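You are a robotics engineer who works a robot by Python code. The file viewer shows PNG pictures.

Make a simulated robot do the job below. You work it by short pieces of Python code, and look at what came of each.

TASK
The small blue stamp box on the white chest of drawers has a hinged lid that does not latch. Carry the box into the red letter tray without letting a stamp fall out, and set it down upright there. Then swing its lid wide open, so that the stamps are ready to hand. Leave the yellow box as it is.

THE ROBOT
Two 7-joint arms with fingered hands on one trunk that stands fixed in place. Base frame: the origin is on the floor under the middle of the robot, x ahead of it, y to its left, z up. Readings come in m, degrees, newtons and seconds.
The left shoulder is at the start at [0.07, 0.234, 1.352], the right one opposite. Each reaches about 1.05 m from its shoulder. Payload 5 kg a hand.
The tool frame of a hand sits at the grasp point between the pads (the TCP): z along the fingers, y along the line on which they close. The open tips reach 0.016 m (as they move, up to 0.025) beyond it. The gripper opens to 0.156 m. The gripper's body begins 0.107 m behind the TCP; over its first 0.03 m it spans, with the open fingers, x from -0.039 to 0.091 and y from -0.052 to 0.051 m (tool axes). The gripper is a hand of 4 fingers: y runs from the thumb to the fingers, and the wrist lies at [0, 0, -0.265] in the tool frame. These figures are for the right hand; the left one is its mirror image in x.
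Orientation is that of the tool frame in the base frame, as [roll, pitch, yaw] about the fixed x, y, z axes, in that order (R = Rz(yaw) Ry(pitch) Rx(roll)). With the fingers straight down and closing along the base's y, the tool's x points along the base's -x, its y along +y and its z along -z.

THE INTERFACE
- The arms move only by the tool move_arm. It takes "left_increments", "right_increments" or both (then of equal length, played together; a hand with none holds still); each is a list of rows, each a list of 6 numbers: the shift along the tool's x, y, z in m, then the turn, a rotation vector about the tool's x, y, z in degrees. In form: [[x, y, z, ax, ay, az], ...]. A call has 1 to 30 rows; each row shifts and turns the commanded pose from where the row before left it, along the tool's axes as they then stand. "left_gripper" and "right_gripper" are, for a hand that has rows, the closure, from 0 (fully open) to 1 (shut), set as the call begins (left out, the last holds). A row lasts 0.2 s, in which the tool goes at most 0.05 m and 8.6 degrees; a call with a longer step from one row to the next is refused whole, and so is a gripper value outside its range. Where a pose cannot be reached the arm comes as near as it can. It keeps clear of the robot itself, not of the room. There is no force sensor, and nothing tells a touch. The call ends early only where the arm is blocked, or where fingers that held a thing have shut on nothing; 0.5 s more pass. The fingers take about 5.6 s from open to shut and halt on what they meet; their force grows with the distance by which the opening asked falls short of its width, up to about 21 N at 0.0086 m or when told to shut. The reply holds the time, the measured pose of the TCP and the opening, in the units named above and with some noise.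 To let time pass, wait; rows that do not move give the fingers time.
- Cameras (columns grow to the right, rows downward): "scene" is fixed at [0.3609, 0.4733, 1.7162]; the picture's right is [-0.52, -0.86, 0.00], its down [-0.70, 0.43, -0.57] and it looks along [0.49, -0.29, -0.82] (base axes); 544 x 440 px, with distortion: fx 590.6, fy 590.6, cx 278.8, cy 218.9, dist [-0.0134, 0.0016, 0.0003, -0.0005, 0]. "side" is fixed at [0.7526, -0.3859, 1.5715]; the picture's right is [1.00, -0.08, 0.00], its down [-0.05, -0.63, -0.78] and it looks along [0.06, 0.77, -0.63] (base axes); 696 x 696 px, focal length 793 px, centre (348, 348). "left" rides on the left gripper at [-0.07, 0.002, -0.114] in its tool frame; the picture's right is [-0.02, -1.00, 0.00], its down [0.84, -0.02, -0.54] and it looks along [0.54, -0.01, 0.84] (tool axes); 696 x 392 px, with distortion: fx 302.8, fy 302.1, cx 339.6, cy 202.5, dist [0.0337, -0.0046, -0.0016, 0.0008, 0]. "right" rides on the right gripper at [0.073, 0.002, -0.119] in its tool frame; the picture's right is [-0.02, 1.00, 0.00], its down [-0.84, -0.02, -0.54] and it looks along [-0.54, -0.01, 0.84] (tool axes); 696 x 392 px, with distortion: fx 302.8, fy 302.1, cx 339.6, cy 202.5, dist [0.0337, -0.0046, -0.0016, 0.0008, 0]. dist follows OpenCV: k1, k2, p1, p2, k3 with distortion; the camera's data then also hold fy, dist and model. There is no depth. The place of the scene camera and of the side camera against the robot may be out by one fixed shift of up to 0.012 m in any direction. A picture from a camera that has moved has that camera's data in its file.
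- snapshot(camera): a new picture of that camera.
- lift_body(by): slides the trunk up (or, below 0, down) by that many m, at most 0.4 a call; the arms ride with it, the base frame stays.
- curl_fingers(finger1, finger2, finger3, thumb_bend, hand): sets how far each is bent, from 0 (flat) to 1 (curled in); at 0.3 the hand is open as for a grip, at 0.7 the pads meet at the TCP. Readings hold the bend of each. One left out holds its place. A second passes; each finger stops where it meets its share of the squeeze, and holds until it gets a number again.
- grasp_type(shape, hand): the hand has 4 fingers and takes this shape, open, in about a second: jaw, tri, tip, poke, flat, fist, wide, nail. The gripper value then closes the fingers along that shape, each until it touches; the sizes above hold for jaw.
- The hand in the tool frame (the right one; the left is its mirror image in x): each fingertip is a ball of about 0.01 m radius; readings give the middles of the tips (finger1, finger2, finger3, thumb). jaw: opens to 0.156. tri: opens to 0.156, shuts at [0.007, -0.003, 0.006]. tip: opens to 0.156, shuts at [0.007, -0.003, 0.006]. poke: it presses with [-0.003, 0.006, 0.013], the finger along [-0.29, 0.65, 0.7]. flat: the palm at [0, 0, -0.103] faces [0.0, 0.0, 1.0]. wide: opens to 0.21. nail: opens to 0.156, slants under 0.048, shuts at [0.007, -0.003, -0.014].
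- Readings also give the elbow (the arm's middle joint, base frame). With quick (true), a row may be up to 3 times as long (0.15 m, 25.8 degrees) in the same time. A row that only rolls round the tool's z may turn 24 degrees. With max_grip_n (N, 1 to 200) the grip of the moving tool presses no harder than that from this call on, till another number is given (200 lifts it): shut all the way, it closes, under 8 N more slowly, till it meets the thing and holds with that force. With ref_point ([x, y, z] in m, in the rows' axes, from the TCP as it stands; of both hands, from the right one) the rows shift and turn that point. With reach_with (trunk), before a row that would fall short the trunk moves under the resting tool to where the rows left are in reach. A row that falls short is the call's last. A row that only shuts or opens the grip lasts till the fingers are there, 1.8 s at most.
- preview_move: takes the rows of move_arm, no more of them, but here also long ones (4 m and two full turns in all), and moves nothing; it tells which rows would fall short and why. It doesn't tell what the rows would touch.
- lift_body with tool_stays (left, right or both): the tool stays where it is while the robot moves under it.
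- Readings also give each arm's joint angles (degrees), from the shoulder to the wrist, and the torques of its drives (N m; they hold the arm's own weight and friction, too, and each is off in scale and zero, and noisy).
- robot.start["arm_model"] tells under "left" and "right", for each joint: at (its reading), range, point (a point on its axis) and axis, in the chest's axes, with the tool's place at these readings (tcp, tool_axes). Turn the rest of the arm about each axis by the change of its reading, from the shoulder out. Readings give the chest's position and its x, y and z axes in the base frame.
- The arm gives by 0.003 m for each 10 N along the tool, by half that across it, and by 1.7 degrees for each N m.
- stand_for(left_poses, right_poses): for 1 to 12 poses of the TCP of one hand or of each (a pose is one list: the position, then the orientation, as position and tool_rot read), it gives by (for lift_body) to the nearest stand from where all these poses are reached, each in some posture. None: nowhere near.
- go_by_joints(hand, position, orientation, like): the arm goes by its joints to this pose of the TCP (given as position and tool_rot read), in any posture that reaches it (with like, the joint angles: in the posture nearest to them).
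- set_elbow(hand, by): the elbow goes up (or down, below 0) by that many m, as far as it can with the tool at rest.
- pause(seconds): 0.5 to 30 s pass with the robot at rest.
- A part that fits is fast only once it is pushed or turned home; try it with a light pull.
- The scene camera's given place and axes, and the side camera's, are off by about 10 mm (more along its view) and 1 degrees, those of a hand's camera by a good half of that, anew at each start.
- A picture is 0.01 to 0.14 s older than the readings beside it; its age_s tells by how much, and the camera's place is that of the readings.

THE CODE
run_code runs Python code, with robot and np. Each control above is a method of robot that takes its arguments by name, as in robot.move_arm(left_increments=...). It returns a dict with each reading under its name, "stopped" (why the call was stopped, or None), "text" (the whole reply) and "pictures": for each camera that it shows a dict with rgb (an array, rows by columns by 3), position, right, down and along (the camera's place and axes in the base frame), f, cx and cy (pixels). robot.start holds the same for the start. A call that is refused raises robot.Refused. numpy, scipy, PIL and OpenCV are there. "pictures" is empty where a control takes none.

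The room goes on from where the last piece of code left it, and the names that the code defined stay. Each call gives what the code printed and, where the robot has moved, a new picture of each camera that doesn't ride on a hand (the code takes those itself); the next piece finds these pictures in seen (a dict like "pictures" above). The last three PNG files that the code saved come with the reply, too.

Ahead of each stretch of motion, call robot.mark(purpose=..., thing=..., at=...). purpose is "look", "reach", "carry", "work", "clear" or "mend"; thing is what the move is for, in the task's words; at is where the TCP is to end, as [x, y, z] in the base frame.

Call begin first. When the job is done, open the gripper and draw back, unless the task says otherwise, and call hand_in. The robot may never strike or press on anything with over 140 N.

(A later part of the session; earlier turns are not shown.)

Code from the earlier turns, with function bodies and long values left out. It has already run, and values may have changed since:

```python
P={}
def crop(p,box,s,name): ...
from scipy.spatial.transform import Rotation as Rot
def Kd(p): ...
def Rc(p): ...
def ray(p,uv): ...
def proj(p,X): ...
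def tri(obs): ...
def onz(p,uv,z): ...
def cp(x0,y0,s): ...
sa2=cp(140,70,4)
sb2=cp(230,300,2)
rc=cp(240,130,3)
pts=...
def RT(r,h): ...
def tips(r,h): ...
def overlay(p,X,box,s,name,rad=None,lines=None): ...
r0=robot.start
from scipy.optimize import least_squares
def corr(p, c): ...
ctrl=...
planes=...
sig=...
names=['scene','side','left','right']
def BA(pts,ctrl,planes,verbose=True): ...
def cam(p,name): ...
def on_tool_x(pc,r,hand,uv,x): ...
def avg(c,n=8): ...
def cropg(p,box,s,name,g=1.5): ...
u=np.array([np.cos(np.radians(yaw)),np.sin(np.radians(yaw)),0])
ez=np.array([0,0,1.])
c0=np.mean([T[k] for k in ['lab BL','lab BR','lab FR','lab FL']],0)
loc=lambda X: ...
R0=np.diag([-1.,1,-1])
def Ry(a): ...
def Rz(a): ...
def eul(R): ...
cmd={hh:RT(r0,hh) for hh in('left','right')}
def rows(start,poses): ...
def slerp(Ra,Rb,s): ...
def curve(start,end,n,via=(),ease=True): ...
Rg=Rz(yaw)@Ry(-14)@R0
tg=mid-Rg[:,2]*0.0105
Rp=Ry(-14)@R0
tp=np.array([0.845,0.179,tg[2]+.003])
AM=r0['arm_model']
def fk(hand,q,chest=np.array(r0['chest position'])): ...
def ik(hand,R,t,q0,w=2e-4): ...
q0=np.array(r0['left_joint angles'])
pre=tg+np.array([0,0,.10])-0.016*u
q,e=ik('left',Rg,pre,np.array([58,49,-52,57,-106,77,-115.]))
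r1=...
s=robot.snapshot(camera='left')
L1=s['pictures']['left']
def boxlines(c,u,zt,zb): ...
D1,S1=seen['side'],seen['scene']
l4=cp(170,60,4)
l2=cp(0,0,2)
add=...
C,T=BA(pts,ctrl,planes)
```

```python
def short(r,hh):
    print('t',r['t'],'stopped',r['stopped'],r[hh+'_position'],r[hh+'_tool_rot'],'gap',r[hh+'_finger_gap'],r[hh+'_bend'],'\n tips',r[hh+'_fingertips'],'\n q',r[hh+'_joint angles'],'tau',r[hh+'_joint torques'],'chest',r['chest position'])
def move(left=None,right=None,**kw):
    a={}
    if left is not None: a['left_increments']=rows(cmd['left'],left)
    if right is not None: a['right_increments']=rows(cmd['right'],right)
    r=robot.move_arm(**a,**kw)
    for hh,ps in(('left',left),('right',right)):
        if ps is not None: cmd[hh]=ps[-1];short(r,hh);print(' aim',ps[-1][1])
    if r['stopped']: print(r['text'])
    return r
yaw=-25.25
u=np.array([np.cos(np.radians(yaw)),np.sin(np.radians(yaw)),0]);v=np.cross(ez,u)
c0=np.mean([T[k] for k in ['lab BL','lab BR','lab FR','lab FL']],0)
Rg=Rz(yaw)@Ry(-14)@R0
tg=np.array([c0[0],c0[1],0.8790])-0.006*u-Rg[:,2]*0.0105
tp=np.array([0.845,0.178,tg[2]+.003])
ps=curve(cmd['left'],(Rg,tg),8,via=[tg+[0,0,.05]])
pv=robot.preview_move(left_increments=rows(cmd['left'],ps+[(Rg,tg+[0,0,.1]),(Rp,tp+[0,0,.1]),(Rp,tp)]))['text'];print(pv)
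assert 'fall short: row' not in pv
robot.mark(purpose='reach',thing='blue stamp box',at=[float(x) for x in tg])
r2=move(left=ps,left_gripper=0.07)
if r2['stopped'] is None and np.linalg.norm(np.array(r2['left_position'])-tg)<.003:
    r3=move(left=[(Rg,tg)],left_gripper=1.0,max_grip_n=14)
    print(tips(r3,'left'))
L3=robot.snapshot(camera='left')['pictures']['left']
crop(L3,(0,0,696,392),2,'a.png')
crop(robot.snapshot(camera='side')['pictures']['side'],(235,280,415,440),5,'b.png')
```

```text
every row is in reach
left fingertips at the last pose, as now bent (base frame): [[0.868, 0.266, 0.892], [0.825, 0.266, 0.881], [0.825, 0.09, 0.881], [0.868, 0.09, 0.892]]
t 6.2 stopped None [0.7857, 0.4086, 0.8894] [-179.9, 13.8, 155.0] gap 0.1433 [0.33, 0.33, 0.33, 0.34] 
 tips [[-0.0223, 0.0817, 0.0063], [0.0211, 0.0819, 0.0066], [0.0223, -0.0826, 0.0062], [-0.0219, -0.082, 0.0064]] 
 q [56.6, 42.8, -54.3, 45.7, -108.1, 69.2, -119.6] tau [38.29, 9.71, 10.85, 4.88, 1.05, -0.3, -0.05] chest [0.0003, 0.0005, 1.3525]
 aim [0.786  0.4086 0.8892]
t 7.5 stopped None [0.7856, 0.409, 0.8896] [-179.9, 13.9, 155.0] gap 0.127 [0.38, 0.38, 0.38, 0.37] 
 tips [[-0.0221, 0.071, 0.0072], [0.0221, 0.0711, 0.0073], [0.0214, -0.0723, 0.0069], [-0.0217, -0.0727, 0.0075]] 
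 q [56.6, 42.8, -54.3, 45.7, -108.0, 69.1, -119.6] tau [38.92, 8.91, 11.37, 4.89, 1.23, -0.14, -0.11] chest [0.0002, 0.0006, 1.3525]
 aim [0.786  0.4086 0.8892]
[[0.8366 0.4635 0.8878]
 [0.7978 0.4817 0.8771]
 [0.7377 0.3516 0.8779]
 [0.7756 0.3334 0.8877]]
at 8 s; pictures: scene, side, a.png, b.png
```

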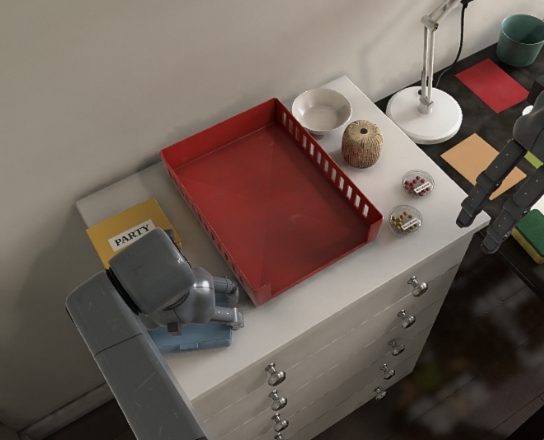

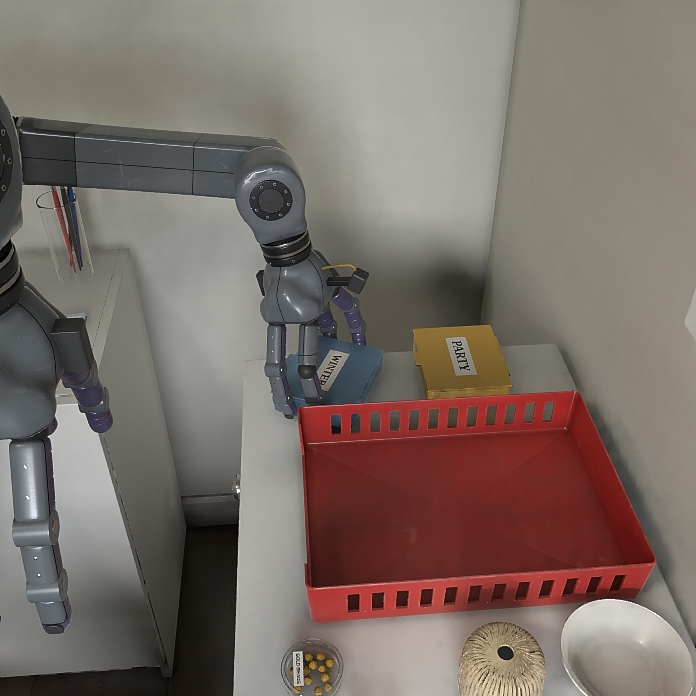

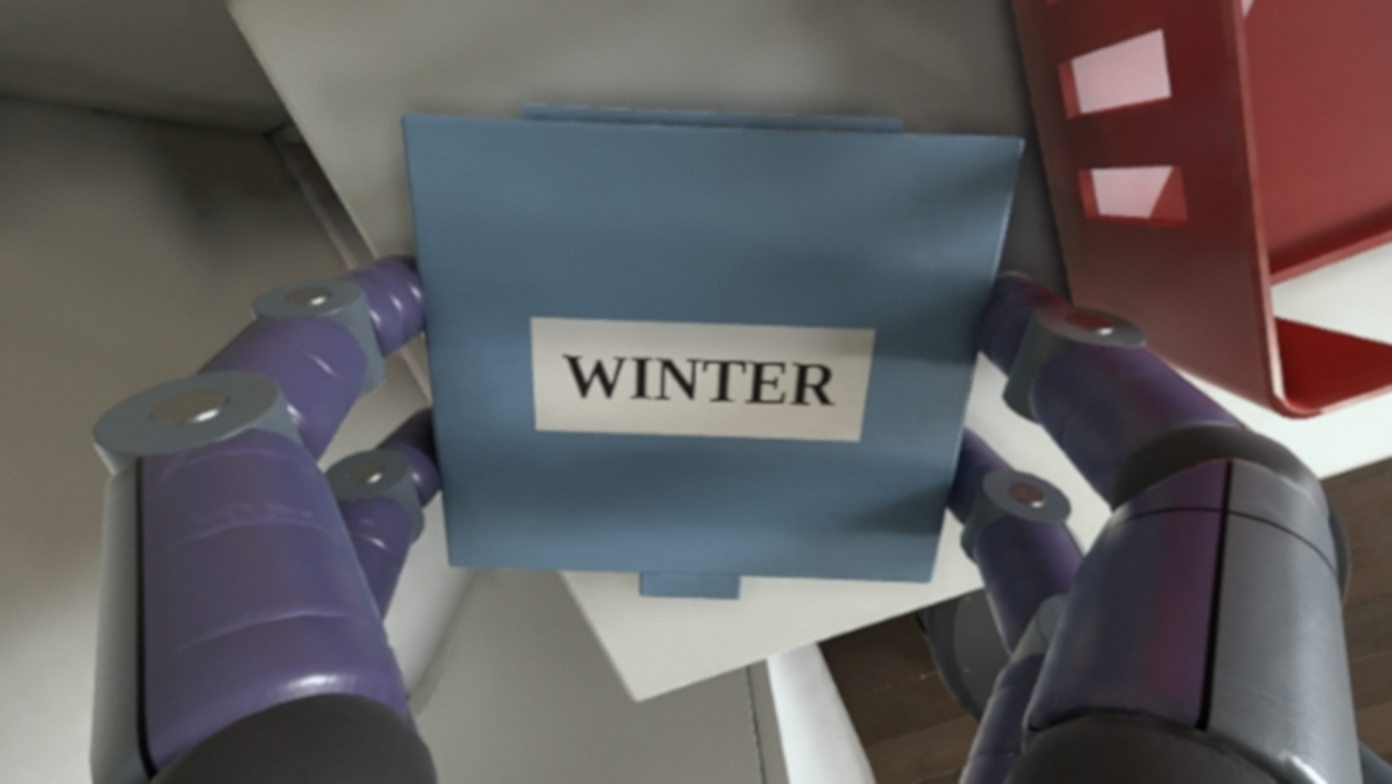

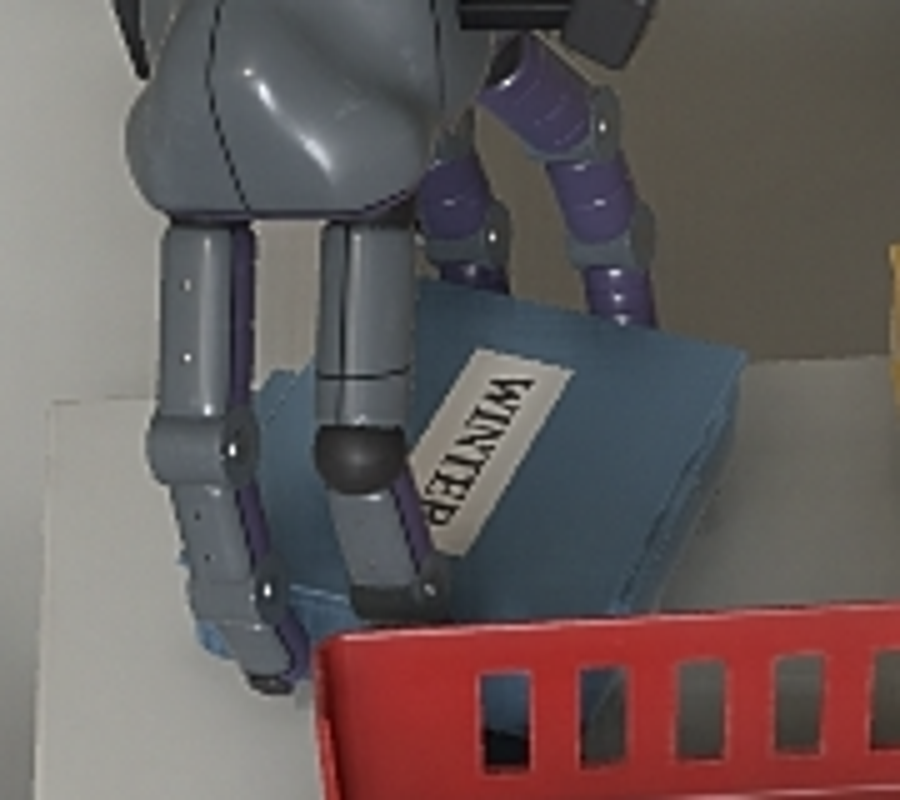

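```python
robot.mark(purpose='carry',thing='blue stamp box',at=[float(x) for x in tp])
r4=move(left=[(Rg,tg+[0,0,z]) for z in (.004,.012,.022)])
L4=robot.snapshot(camera='left')['pictures']['left']
crop(L4,(0,0,696,392),2,'a.png')
crop(robot.snapshot(camera='side')['pictures']['side'],(235,280,415,440),5,'b.png')
cropg(robot.snapshot(camera='scene')['pictures']['scene'],(120,260,280,390),6,'c.png')
```

```text
t 9.0 stopped None [0.7862, 0.4082, 0.9105] [180.0, 13.8, 155.0] gap 0.1258 [0.39, 0.38, 0.38, 0.38] 
 tips [[-0.0221, 0.071, 0.0072], [0.0221, 0.0711, 0.0073], [0.0214, -0.0723, 0.0069], [-0.0217, -0.0727, 0.0075]] 
 q [57.6, 44.3, -54.3, 48.3, -108.0, 71.1, -118.3] tau [39.96, 8.96, 12.06, 5.07, 1.21, -0.41, -0.12] chest [0.0003, 0.0005, 1.3525]
 aim [0.786  0.4086 0.9112]
at 9 s; pictures: scene, side, a.png, b.png, c.png
```

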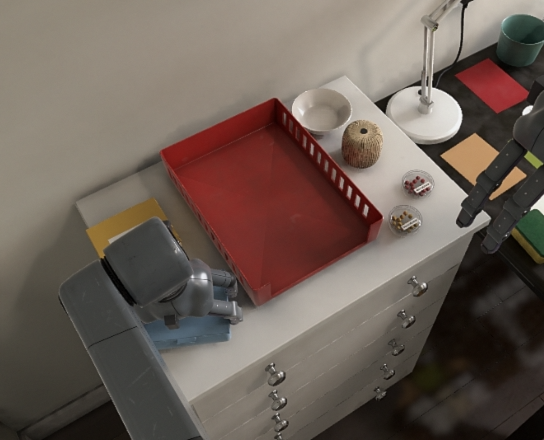

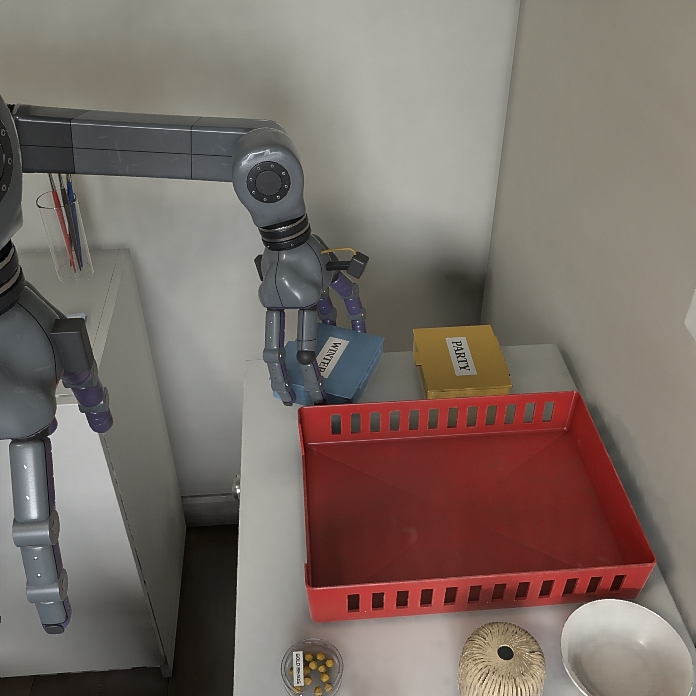

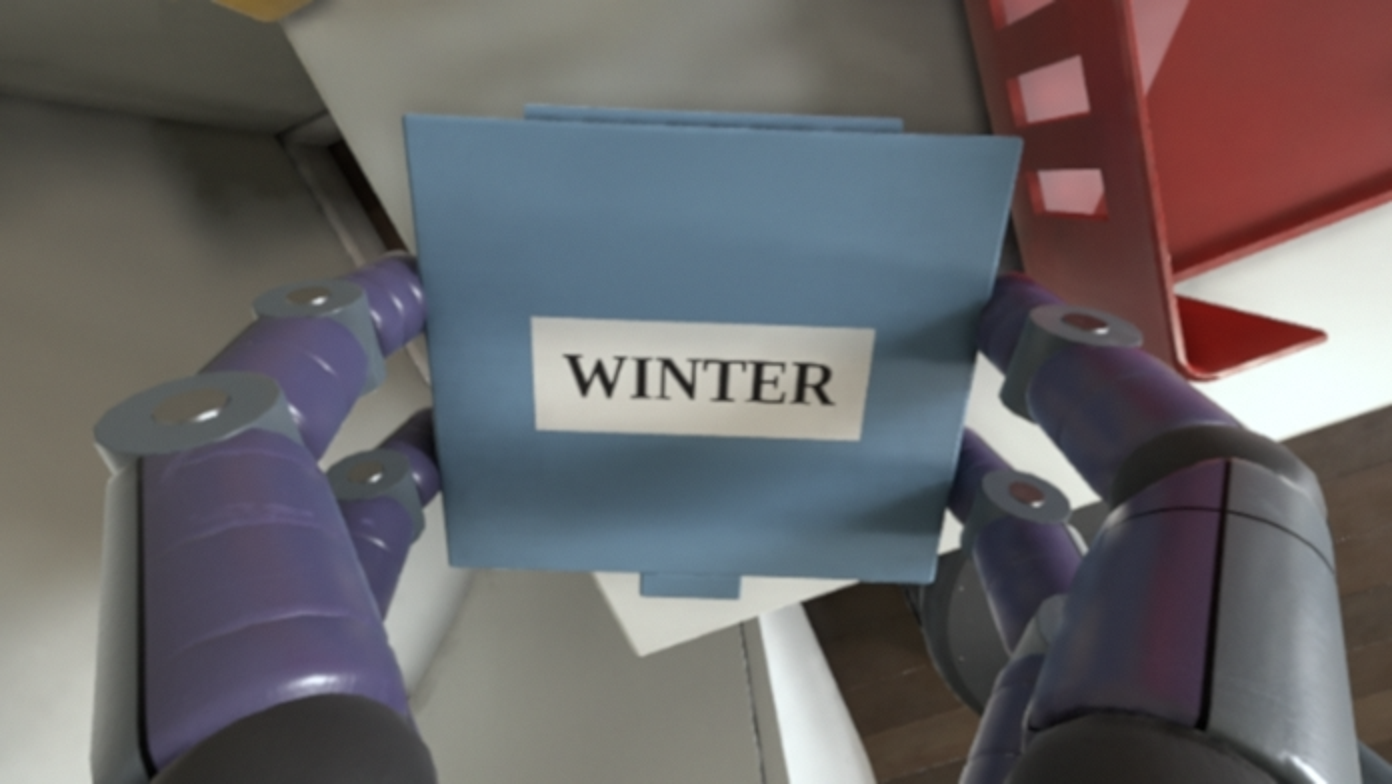

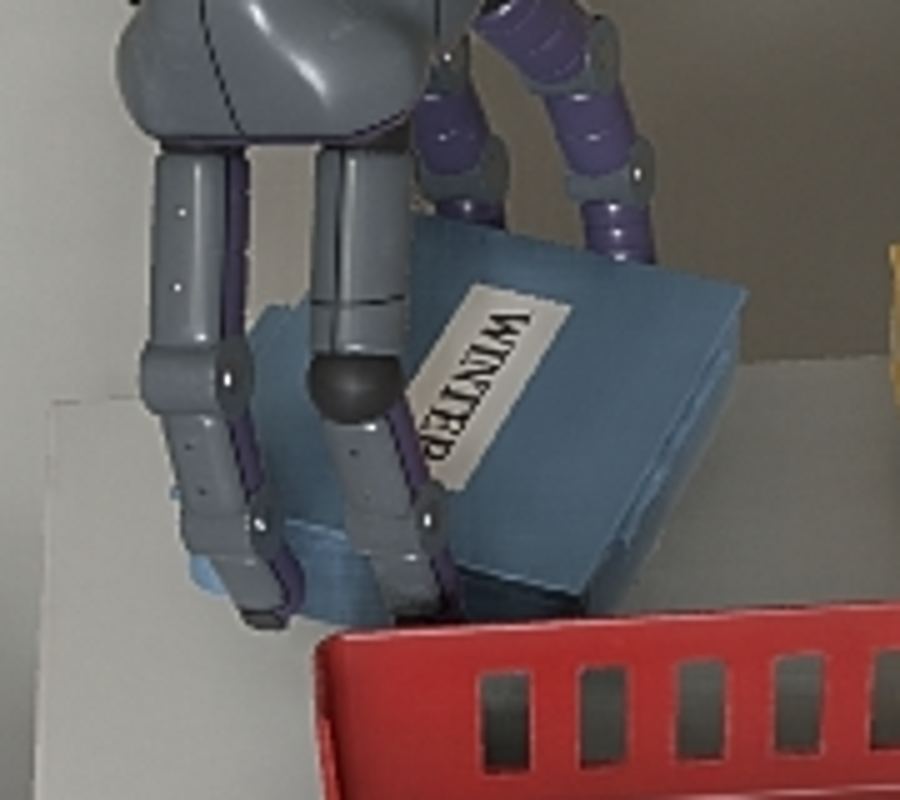

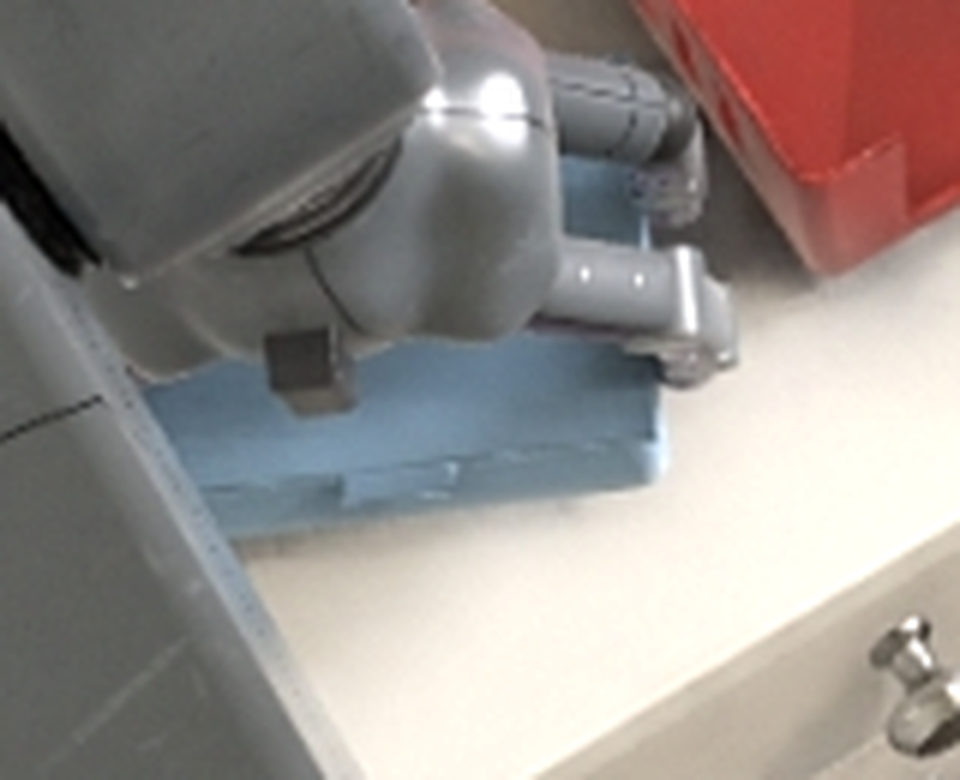

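```python
Sc,Dc,Lc,Rc_=[cam(P[n],n) for n in names]
print('scuff',tri([(Sc,sa2(625,585)),(Dc,sb2(366,462)),(Rc_,rc(592,376))]))
print('scuff2',tri([(Sc,sa2(527,292)),(Dc,sb2(700,528)),(Rc_,rc(473,567))]))
print('floor corner BL',tri([(Dc,sb2(672,259)),(Rc_,rc(762,607))]))
print('post L',tri([(Sc,sa2(521,851)),(cam(L1,'left'),l2(1108,231))]),'lip L',tri([(Sc,sa2(526,903)),(cam(L1,'left'),l2(1030,212))]))
print('post R',tri([(Sc,sa2(920,619)),(Rc_,rc(501,281))]),'lip R',tri([(Sc,sa2(908,684)),(Rc_,rc(487,222))]))
tp=np.array([0.845,0.179,tg[2]+.003])
cb=np.array([tp[0]+.0085,tp[1],0])
fl=np.array([.29,.65,.7]);ftip=np.array([.003,.006,.013])
H=np.array([cb[0]+.057,cb[1],.896])
for yw,tl_ in [(-70,30),(-60,35),(-85,28)]:
    Rk=Ry(-tl_)@Rz(yw)@R0;print(yw,tl_,Rk@fl)
    seq=[(Rp,tp+[0,0,.1]),(Rp,tp),(Rp,tp+[-.02,0,.06]),(Rk,np.array([cb[0]-.09,cb[1],.90])-Rk@ftip),(Rk,np.array([cb[0]-.057,cb[1],.88])-Rk@ftip)]
    for th,t2 in [(30,tl_),(60,tl_+5),(90,tl_+10),(115,tl_+15),(140,tl_+20)]:
        R_=Ry(-t2)@Rz(yw)@R0
        seq.append((R_,H+.105*np.array([-np.cos(np.radians(th)),0,np.sin(np.radians(th))])-R_@ftip))
    qq=np.array(r4['left_joint angles'])
    for R,t in seq:
        qq,e=ik('left',R,t,qq);print('   ',qq.round(0),round(e,4),fk('left',qq)[2][5])
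    print(robot.preview_move(left_increments=rows(cmd['left'],seq))['text'])
```

```text
scuff (array([0.868 , 0.1526, 0.8673]), array([0.0015, 0.0025, 0.0018]))
scuff2 (array([1.0406, 0.0961, 0.8673]), array([0.0004, 0.0004, 0.0006]))
floor corner BL (array([1.086 , 0.2978, 0.8664]), array([0.0013, 0.0013]))
post L (array([0.7504, 0.2754, 0.9239]), array([0., 0.])) lip L (array([0.754 , 0.2727, 0.8726]), array([0.0006, 0.0006]))
post R (array([0.7521, 0.0807, 0.9248]), array([0.0004, 0.0004])) lip R (array([0.751 , 0.082 , 0.8773]), array([0.0005, 0.0005]))
-70 30 [ 0.7931  0.4948 -0.3504]
    [  70.   23.  -60.   46. -123.   79.  -72.] 0.0001 [0.781  0.179  1.2489]
    [  65.   19.  -61.   37. -124.   69.  -75.] 0.0 [0.781  0.179  1.1489]
    [  66.   26.  -61.   51. -123.   77.  -69.] 0.0 [0.761  0.179  1.2089]
    [  62.   44.  -76.   84. -130.   60. -115.] 0.0001 [0.6207 0.1741 1.1381]
    [  62.   39.  -76.   74. -129.   56. -119.] 0.0 [0.6537 0.1741 1.1181]
    [  66.   39.  -73.   74. -126.   62. -122.] 0.0 [0.6768 0.1741 1.1866]
    [  69.   37.  -72.   71. -128.   60. -123.] 0.0 [0.695  0.1741 1.2117]
    [  70.   32.  -72.   62. -130.   54. -125.] 0.0 [0.7286 0.1741 1.2107]
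    [  70.   27.  -71.   52. -132.   46. -127.] 0.0 [0.7553 0.1741 1.1842]
    [  69.   20.  -71.   39. -134.   35. -129.] 0.0 [0.7753 0.1741 1.1384]
every row is in reach
left fingertips at the last pose, as now bent (base frame): [[1.031, 0.178, 1.021], [1.021, 0.219, 1.009], [0.935, 0.17, 0.907], [0.944, 0.128, 0.917]]
-60 35 [ 0.7438  0.5761 -0.3337]
    [  70.   23.  -60.   46. -123.   79.  -72.] 0.0001 [0.781  0.179  1.2489]
    [  65.   19.  -61.   37. -124.   69.  -75.] 0.0 [0.781  0.179  1.1489]
    [  66.   26.  -61.   51. -123.   77.  -69.] 0.0 [0.761  0.179  1.2089]
    [  60.   46.  -76.   87. -136.   57. -100.] 0.0001 [0.6013 0.1734 1.1253]
    [  60.   41.  -76.   78. -136.   53. -103.] 0.0 [0.6343 0.1734 1.1053]
    [  65.   41.  -73.   78. -131.   58. -108.] 0.0 [0.6573 0.1734 1.1738]
    [  67.   39.  -72.   75. -133.   56. -108.] 0.0 [0.6768 0.1734 1.1972]
    [  68.   34.  -72.   67. -135.   50. -110.] 0.0 [0.7116 0.1734 1.1947]
    [  68.   29.  -72.   56. -139.   42. -111.] 0.0 [0.7399 0.1734 1.1668]
    [  67.   22.  -72.   44. -143.   32. -111.] 0.0 [0.7614 0.1734 1.1197]
every row is in reach
left fingertips at the last pose, as now bent (base frame): [[1.026, 0.19, 1.024], [1.013, 0.228, 1.006], [0.942, 0.156, 0.904], [0.954, 0.118, 0.921]]
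-85 28 [ 0.878   0.3455 -0.3259]
    [  70.   23.  -60.   46. -123.   79.  -72.] 0.0001 [0.781  0.179  1.2489]
    [  65.   19.  -61.   37. -124.   69.  -75.] 0.0 [0.781  0.179  1.1489]
    [  66.   26.  -61.   51. -123.   77.  -69.] 0.0 [0.761  0.179  1.2089]
    [  64.   44.  -77.   82. -127.   60. -131.] 0.0001 [0.6282 0.1755 1.1424]
    [  63.   39.  -77.   73. -126.   57. -135.] 0.0 [0.6612 0.1755 1.1224]
    [  68.   38.  -75.   72. -123.   63. -138.] 0.0 [0.6842 0.1755 1.1909]
    [  70.   37.  -74.   69. -125.   60. -139.] 0.0 [0.702  0.1755 1.2167]
    [  72.   32.  -73.   60. -127.   55. -142.] 0.0 [0.7351 0.1755 1.2163]
    [  71.   26.  -73.   50. -129.   47. -144.] 0.0 [0.7614 0.1755 1.1903]
    [  70.   20.  -72.   37. -131.   36. -147.] 0.0 [0.7808 0.1755 1.145 ]
every row is in reach
left fingertips at the last pose, as now bent (base frame): [[1.031, 0.16, 1.018], [1.029, 0.204, 1.015], [0.933, 0.191, 0.909], [0.935, 0.147, 0.911]]
at 9 s; pictures: scene, side
```

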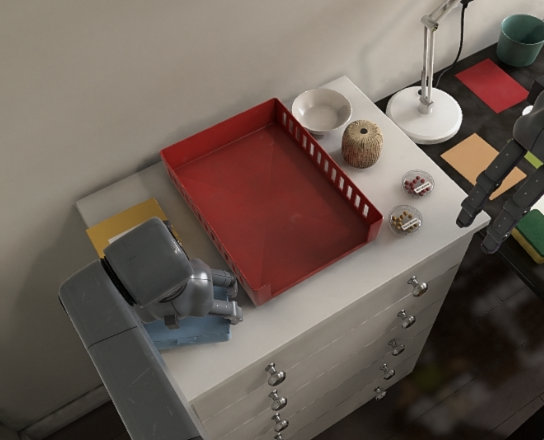

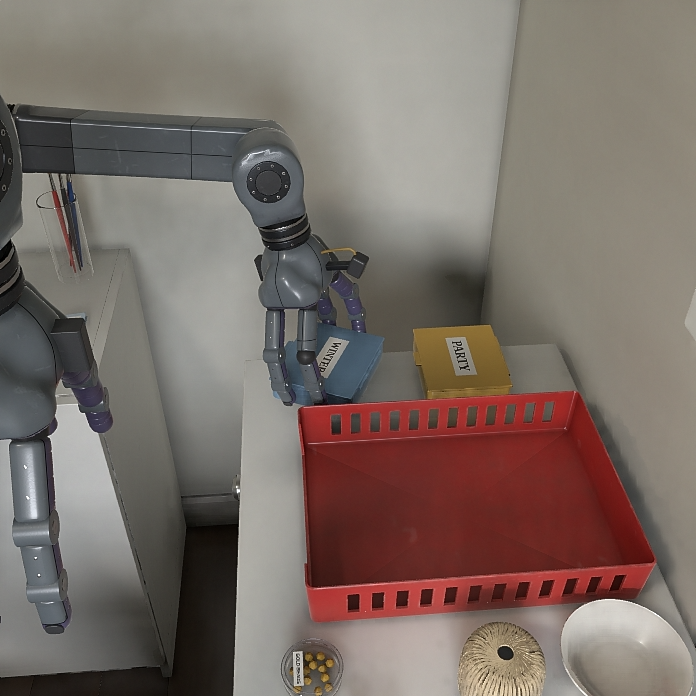

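```python
from scipy.interpolate import make_interp_spline, BSpline
def bpath(cps,n,k=2):
    cps=np.array(cps,float);m=len(cps)
    kn=np.r_[[0]*k,np.linspace(0,1,m-k+1),[1]*k];X=BSpline(kn,cps,k)(np.linspace(0,1,600))
    d=np.r_[0,np.cumsum(np.linalg.norm(np.diff(X,axis=0),axis=1))]
    s=np.arange(1,n+1)/n;s=.25*s+.75*(3*s*s-2*s**3)
    return np.array([np.interp(s*d[-1],d,X[:,i]) for i in range(3)]).T
tp=np.array([0.850,0.179,tg[2]+.005])
top=tg[2]+.102
X=bpath([cmd['left'][1],[tg[0],tg[1],top-.045],[tg[0],tg[1],top],[.803,.345,top],[.833,.24,top],[tp[0],tp[1],top],[tp[0],tp[1],top-.045],tp+[0,0,.010]],22)
sm=lambda s:(lambda c:3*c*c-2*c**3)(np.clip(s,0,1))
ps=[(slerp(Rg,Rp,sm((tg[1]-x[1])/(tg[1]-tp[1]))),x) for x in X]
corn=np.array(boxlines(c0,u,.895,.8594)[1][:4]+list(tips(r3,'left')+[[0,.012,-.012],[0,.012,-.012],[0,-.012,-.012],[0,-.012,-.012]]));cl=(corn-tg)@Rg
ok=True
for R,t in ps:
    w=cl@R.T+t
    if w[:,2].min()<.937 and w[:,1].min()<.312 and w[:,1].max()>.29: ok=False;print('close',t,w[:,1].min(),w[:,1].max(),w[:,2].min())
pv=robot.preview_move(left_increments=rows(cmd['left'],ps))['text'];print(pv)
assert ok and 'every row' in pv
robot.mark(purpose='carry',thing='blue stamp box',at=[float(x) for x in tp])
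r5=move(left=ps)
L5=robot.snapshot(camera='left')['pictures']['left']
crop(L5,(0,0,696,392),2,'a.png')
D5=robot.snapshot(camera='side')['pictures']['side']
cropg(D5,(290,420,520,630),5,'b.png')
```

```text
every row is in reach
left fingertips at the last pose, as now bent (base frame): [[0.873, 0.25, 0.903], [0.831, 0.25, 0.892], [0.83, 0.107, 0.892], [0.873, 0.106, 0.903]]
t 13.8 stopped None [0.8489, 0.1777, 0.9035] [180.0, 14.1, 179.8] gap 0.1258 [0.39, 0.38, 0.38, 0.38] 
 tips [[-0.0221, 0.071, 0.0072], [0.0221, 0.0711, 0.0073], [0.0214, -0.0723, 0.0069], [-0.0217, -0.0727, 0.0075]] 
 q [66.5, 18.8, -62.5, 36.7, -122.1, 69.6, -75.1] tau [47.25, 1.23, 9.71, 5.53, 0.89, -0.46, -0.11] chest [0.0005, 0.0003, 1.3525]
 aim [0.85   0.179  0.9042]
at 14 s; pictures: scene, side, a.png, b.png
```

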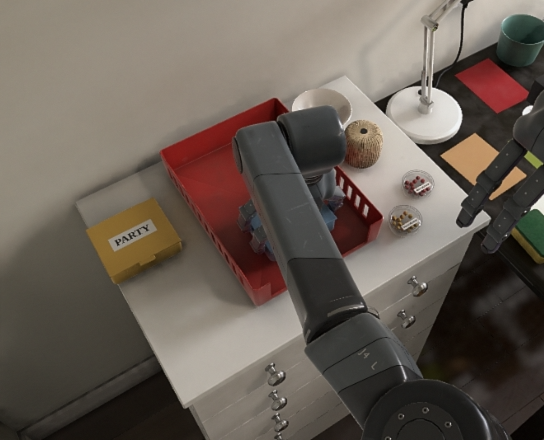

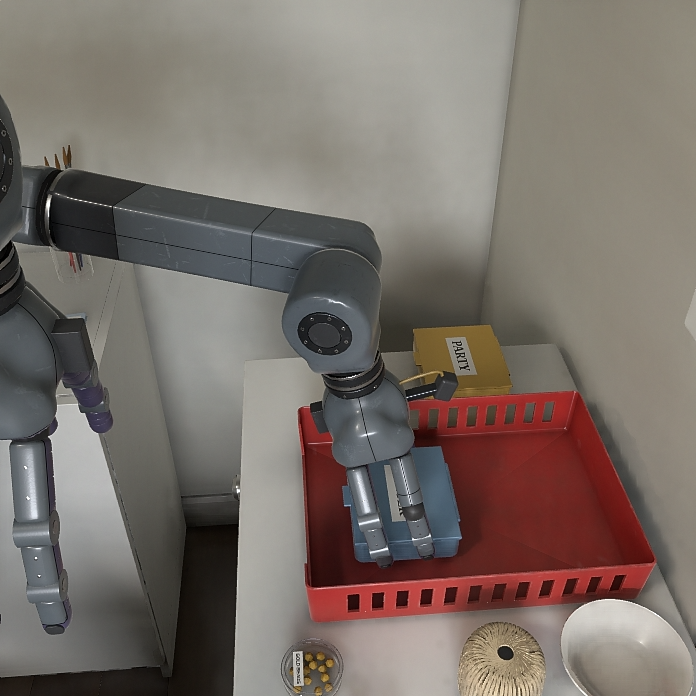

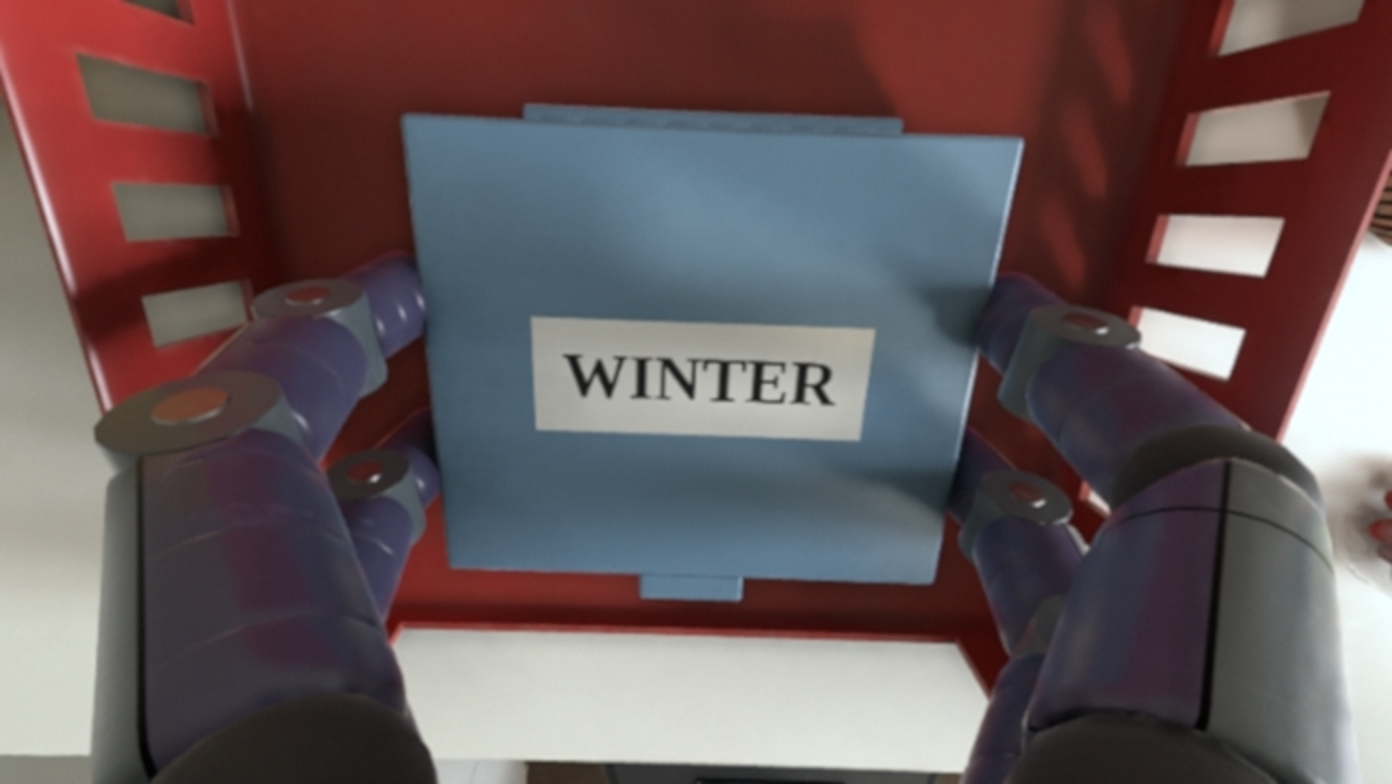

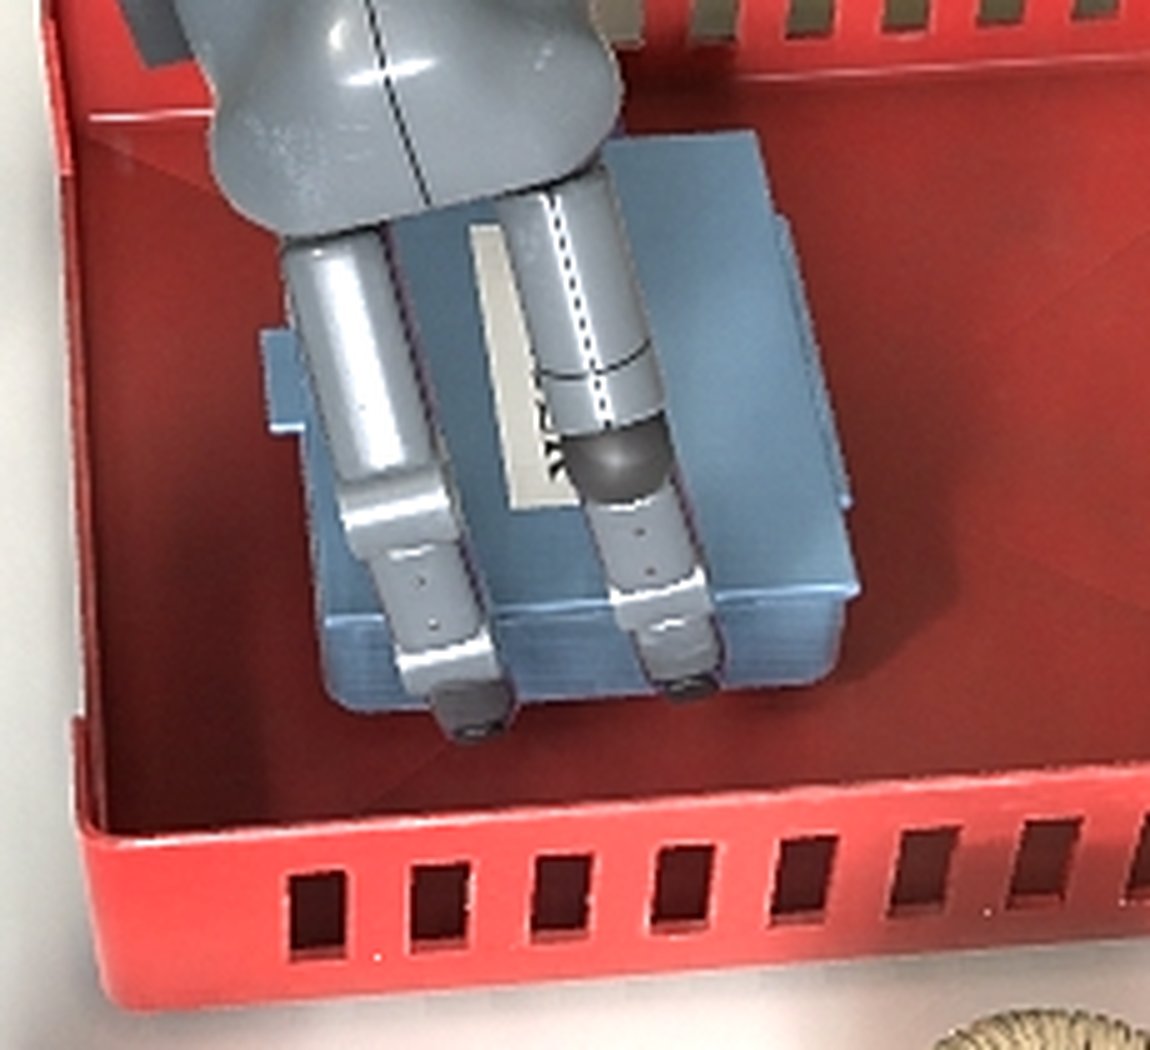

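```python
r6=move(left=[(Rp,tp+[0,0,z]) for z in (.005,.002,0.0)])
print(np.array(r6['left_joint torques'])-r5['left_joint torques'])
L6=robot.snapshot(camera='left')['pictures']['left']
crop(L6,(0,0,696,392),2,'a.png')
D6=robot.snapshot(camera='side')['pictures']['side']
cropg(D6,(290,420,520,630),5,'b.png')
R6=avg('right',3)
cropg(R6,(370,170,570,320),6,'c.png')
```

```text
t 14.7 stopped None [0.8503, 0.1786, 0.8948] [180.0, 14.2, 179.8] gap 0.1258 [0.39, 0.38, 0.38, 0.38] 
 tips [[-0.0221, 0.071, 0.0072], [0.0221, 0.0711, 0.0073], [0.0214, -0.0723, 0.0069], [-0.0217, -0.0727, 0.0075]] 
 q [66.3, 18.0, -62.5, 35.1, -122.2, 68.5, -75.8] tau [47.08, 0.49, 9.64, 5.68, 0.93, -0.54, -0.07] chest [0.0003, 0.0004, 1.3525]
 aim [0.85   0.179  0.8942]
[-0.17 -0.74 -0.07  0.15  0.04 -0.08  0.04]
at 15 s; pictures: scene, side, a.png, b.png, c.png
```

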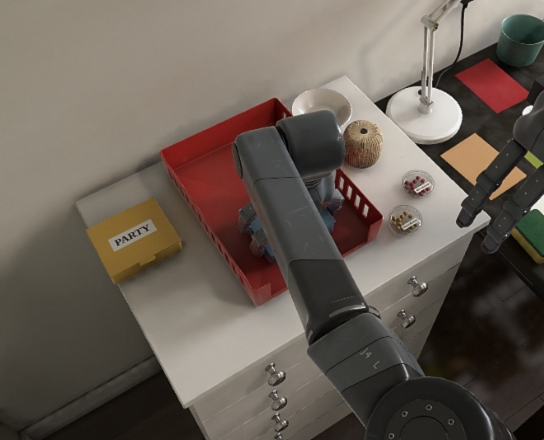

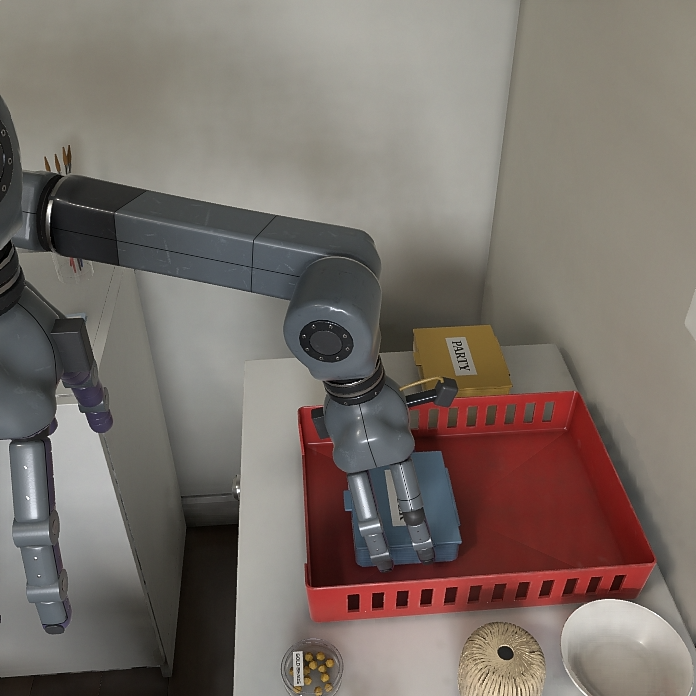

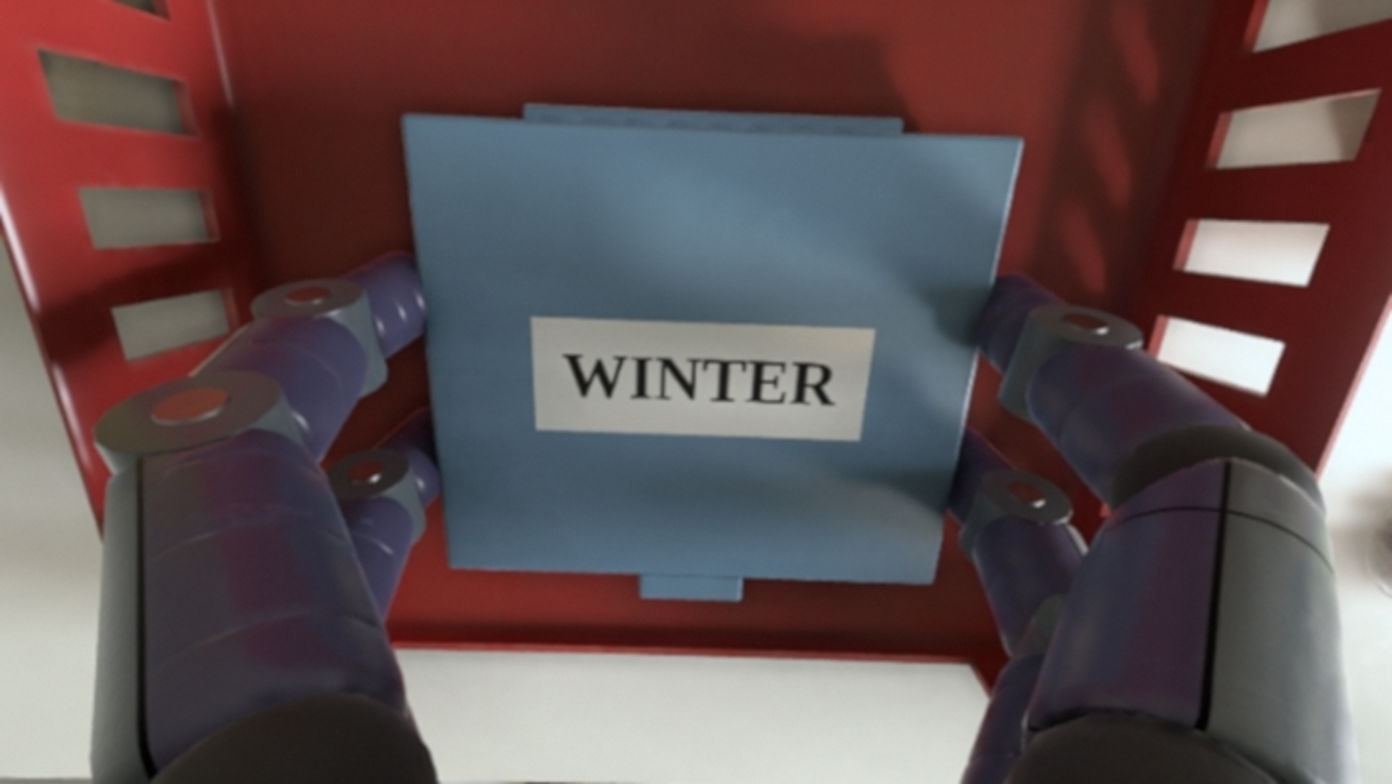

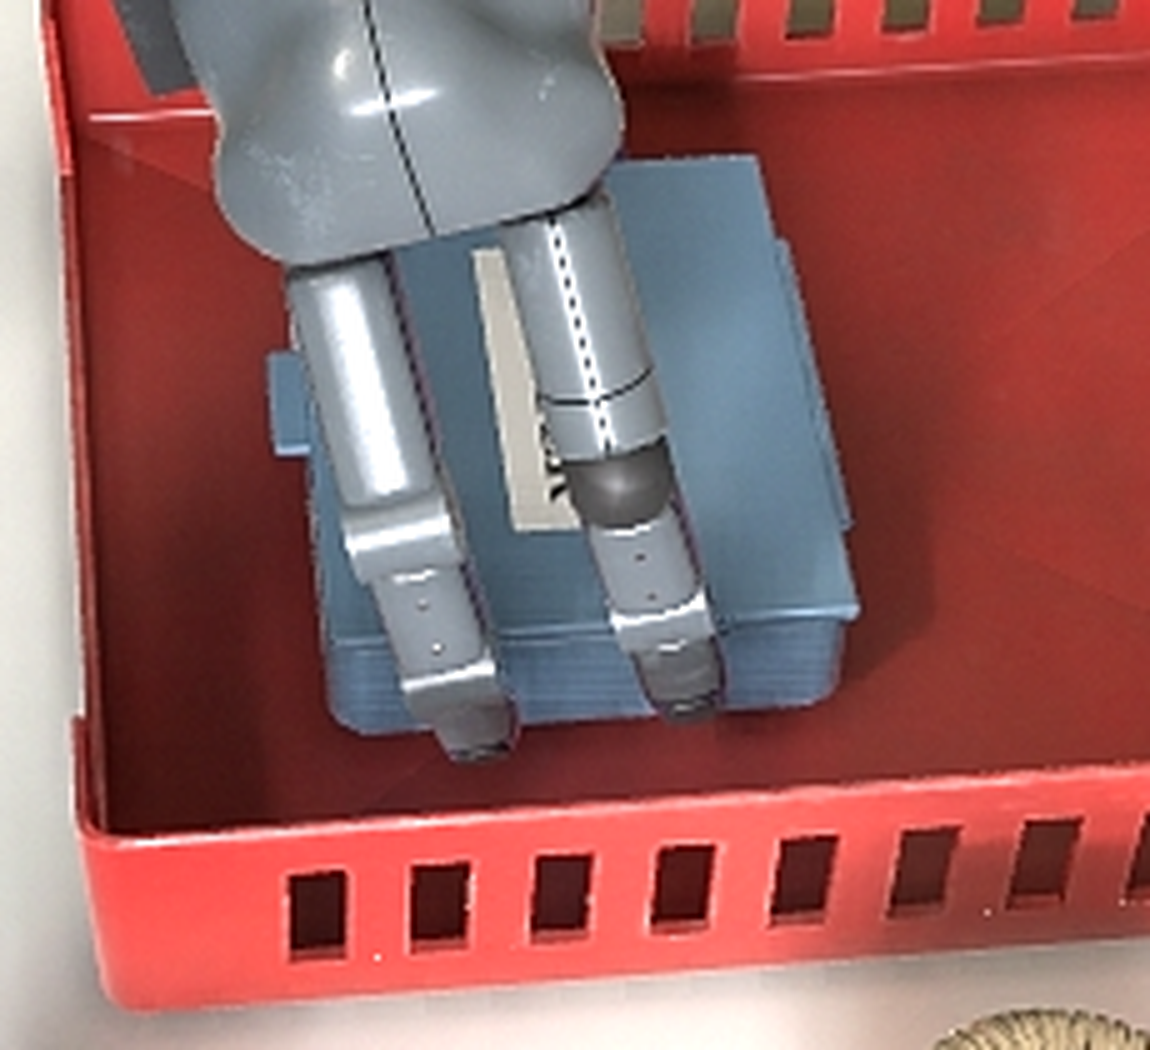

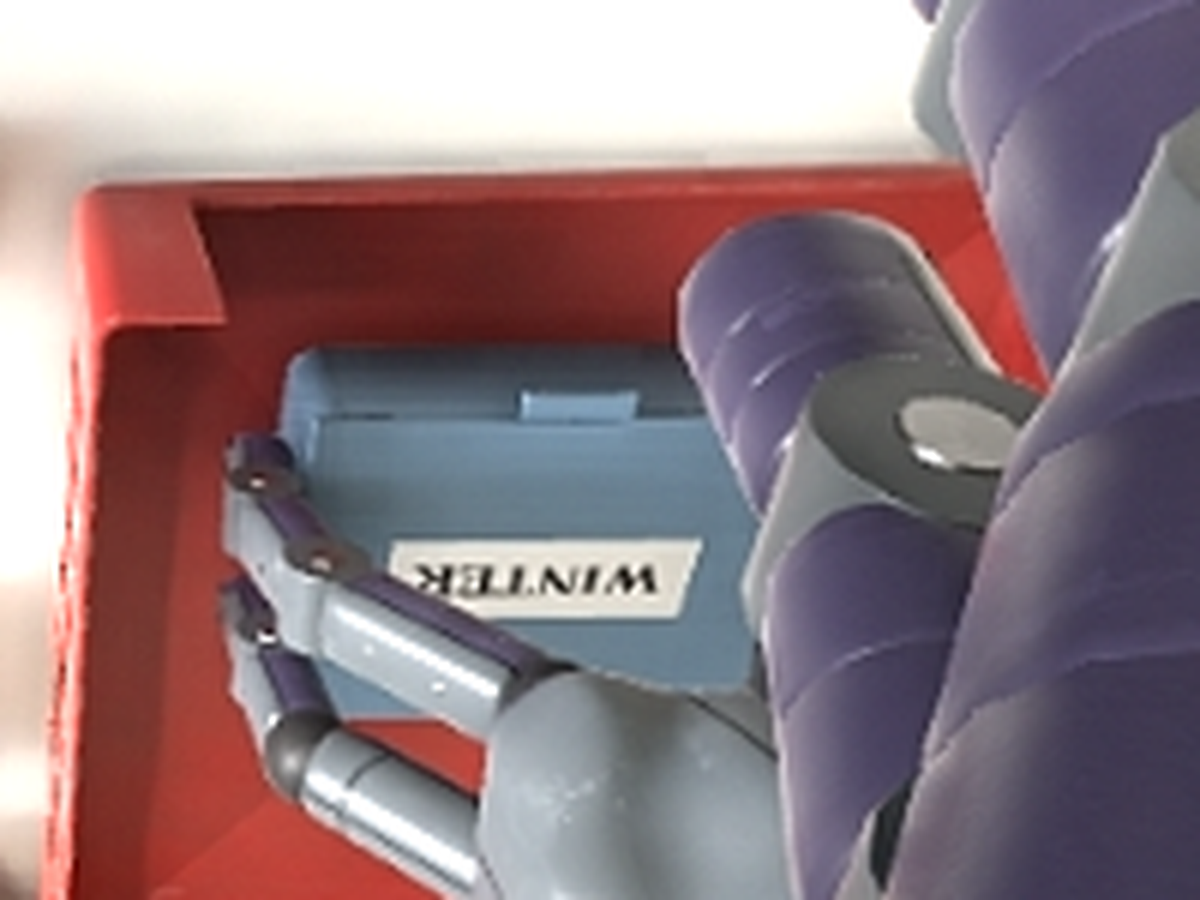

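```python
tp=tp-[0,0,.0027]
robot.mark(purpose='carry',thing='blue stamp box',at=[float(x) for x in tp])
r7=move(left=[(Rp,tp)])
print(np.array(r7['left_joint torques'])-r6['left_joint torques'])
L7=robot.snapshot(camera='left')['pictures']['left']
crop(L7,(0,0,696,392),2,'a.png')
D7=robot.snapshot(camera='side')['pictures']['side']
cropg(D7,(290,420,520,630),5,'b.png')
```

```text
t 15.1 stopped None [0.85, 0.1795, 0.8935] [-179.9, 14.2, 179.8] gap 0.1258 [0.39, 0.38, 0.38, 0.38] 
 tips [[-0.0221, 0.071, 0.0072], [0.0221, 0.0711, 0.0073], [0.0214, -0.0723, 0.0069], [-0.0217, -0.0727, 0.0075]] 
 q [66.1, 18.1, -62.5, 35.3, -122.2, 68.4, -75.6] tau [44.31, 0.07, 8.97, 4.97, 0.9, -0.33, -0.22] chest [0.0002, 0.0004, 1.3525]
 aim [0.85   0.179  0.8915]
[-2.77 -0.42 -0.67 -0.71 -0.03  0.21 -0.15]
at 15 s; pictures: scene, side, a.png, b.png
```

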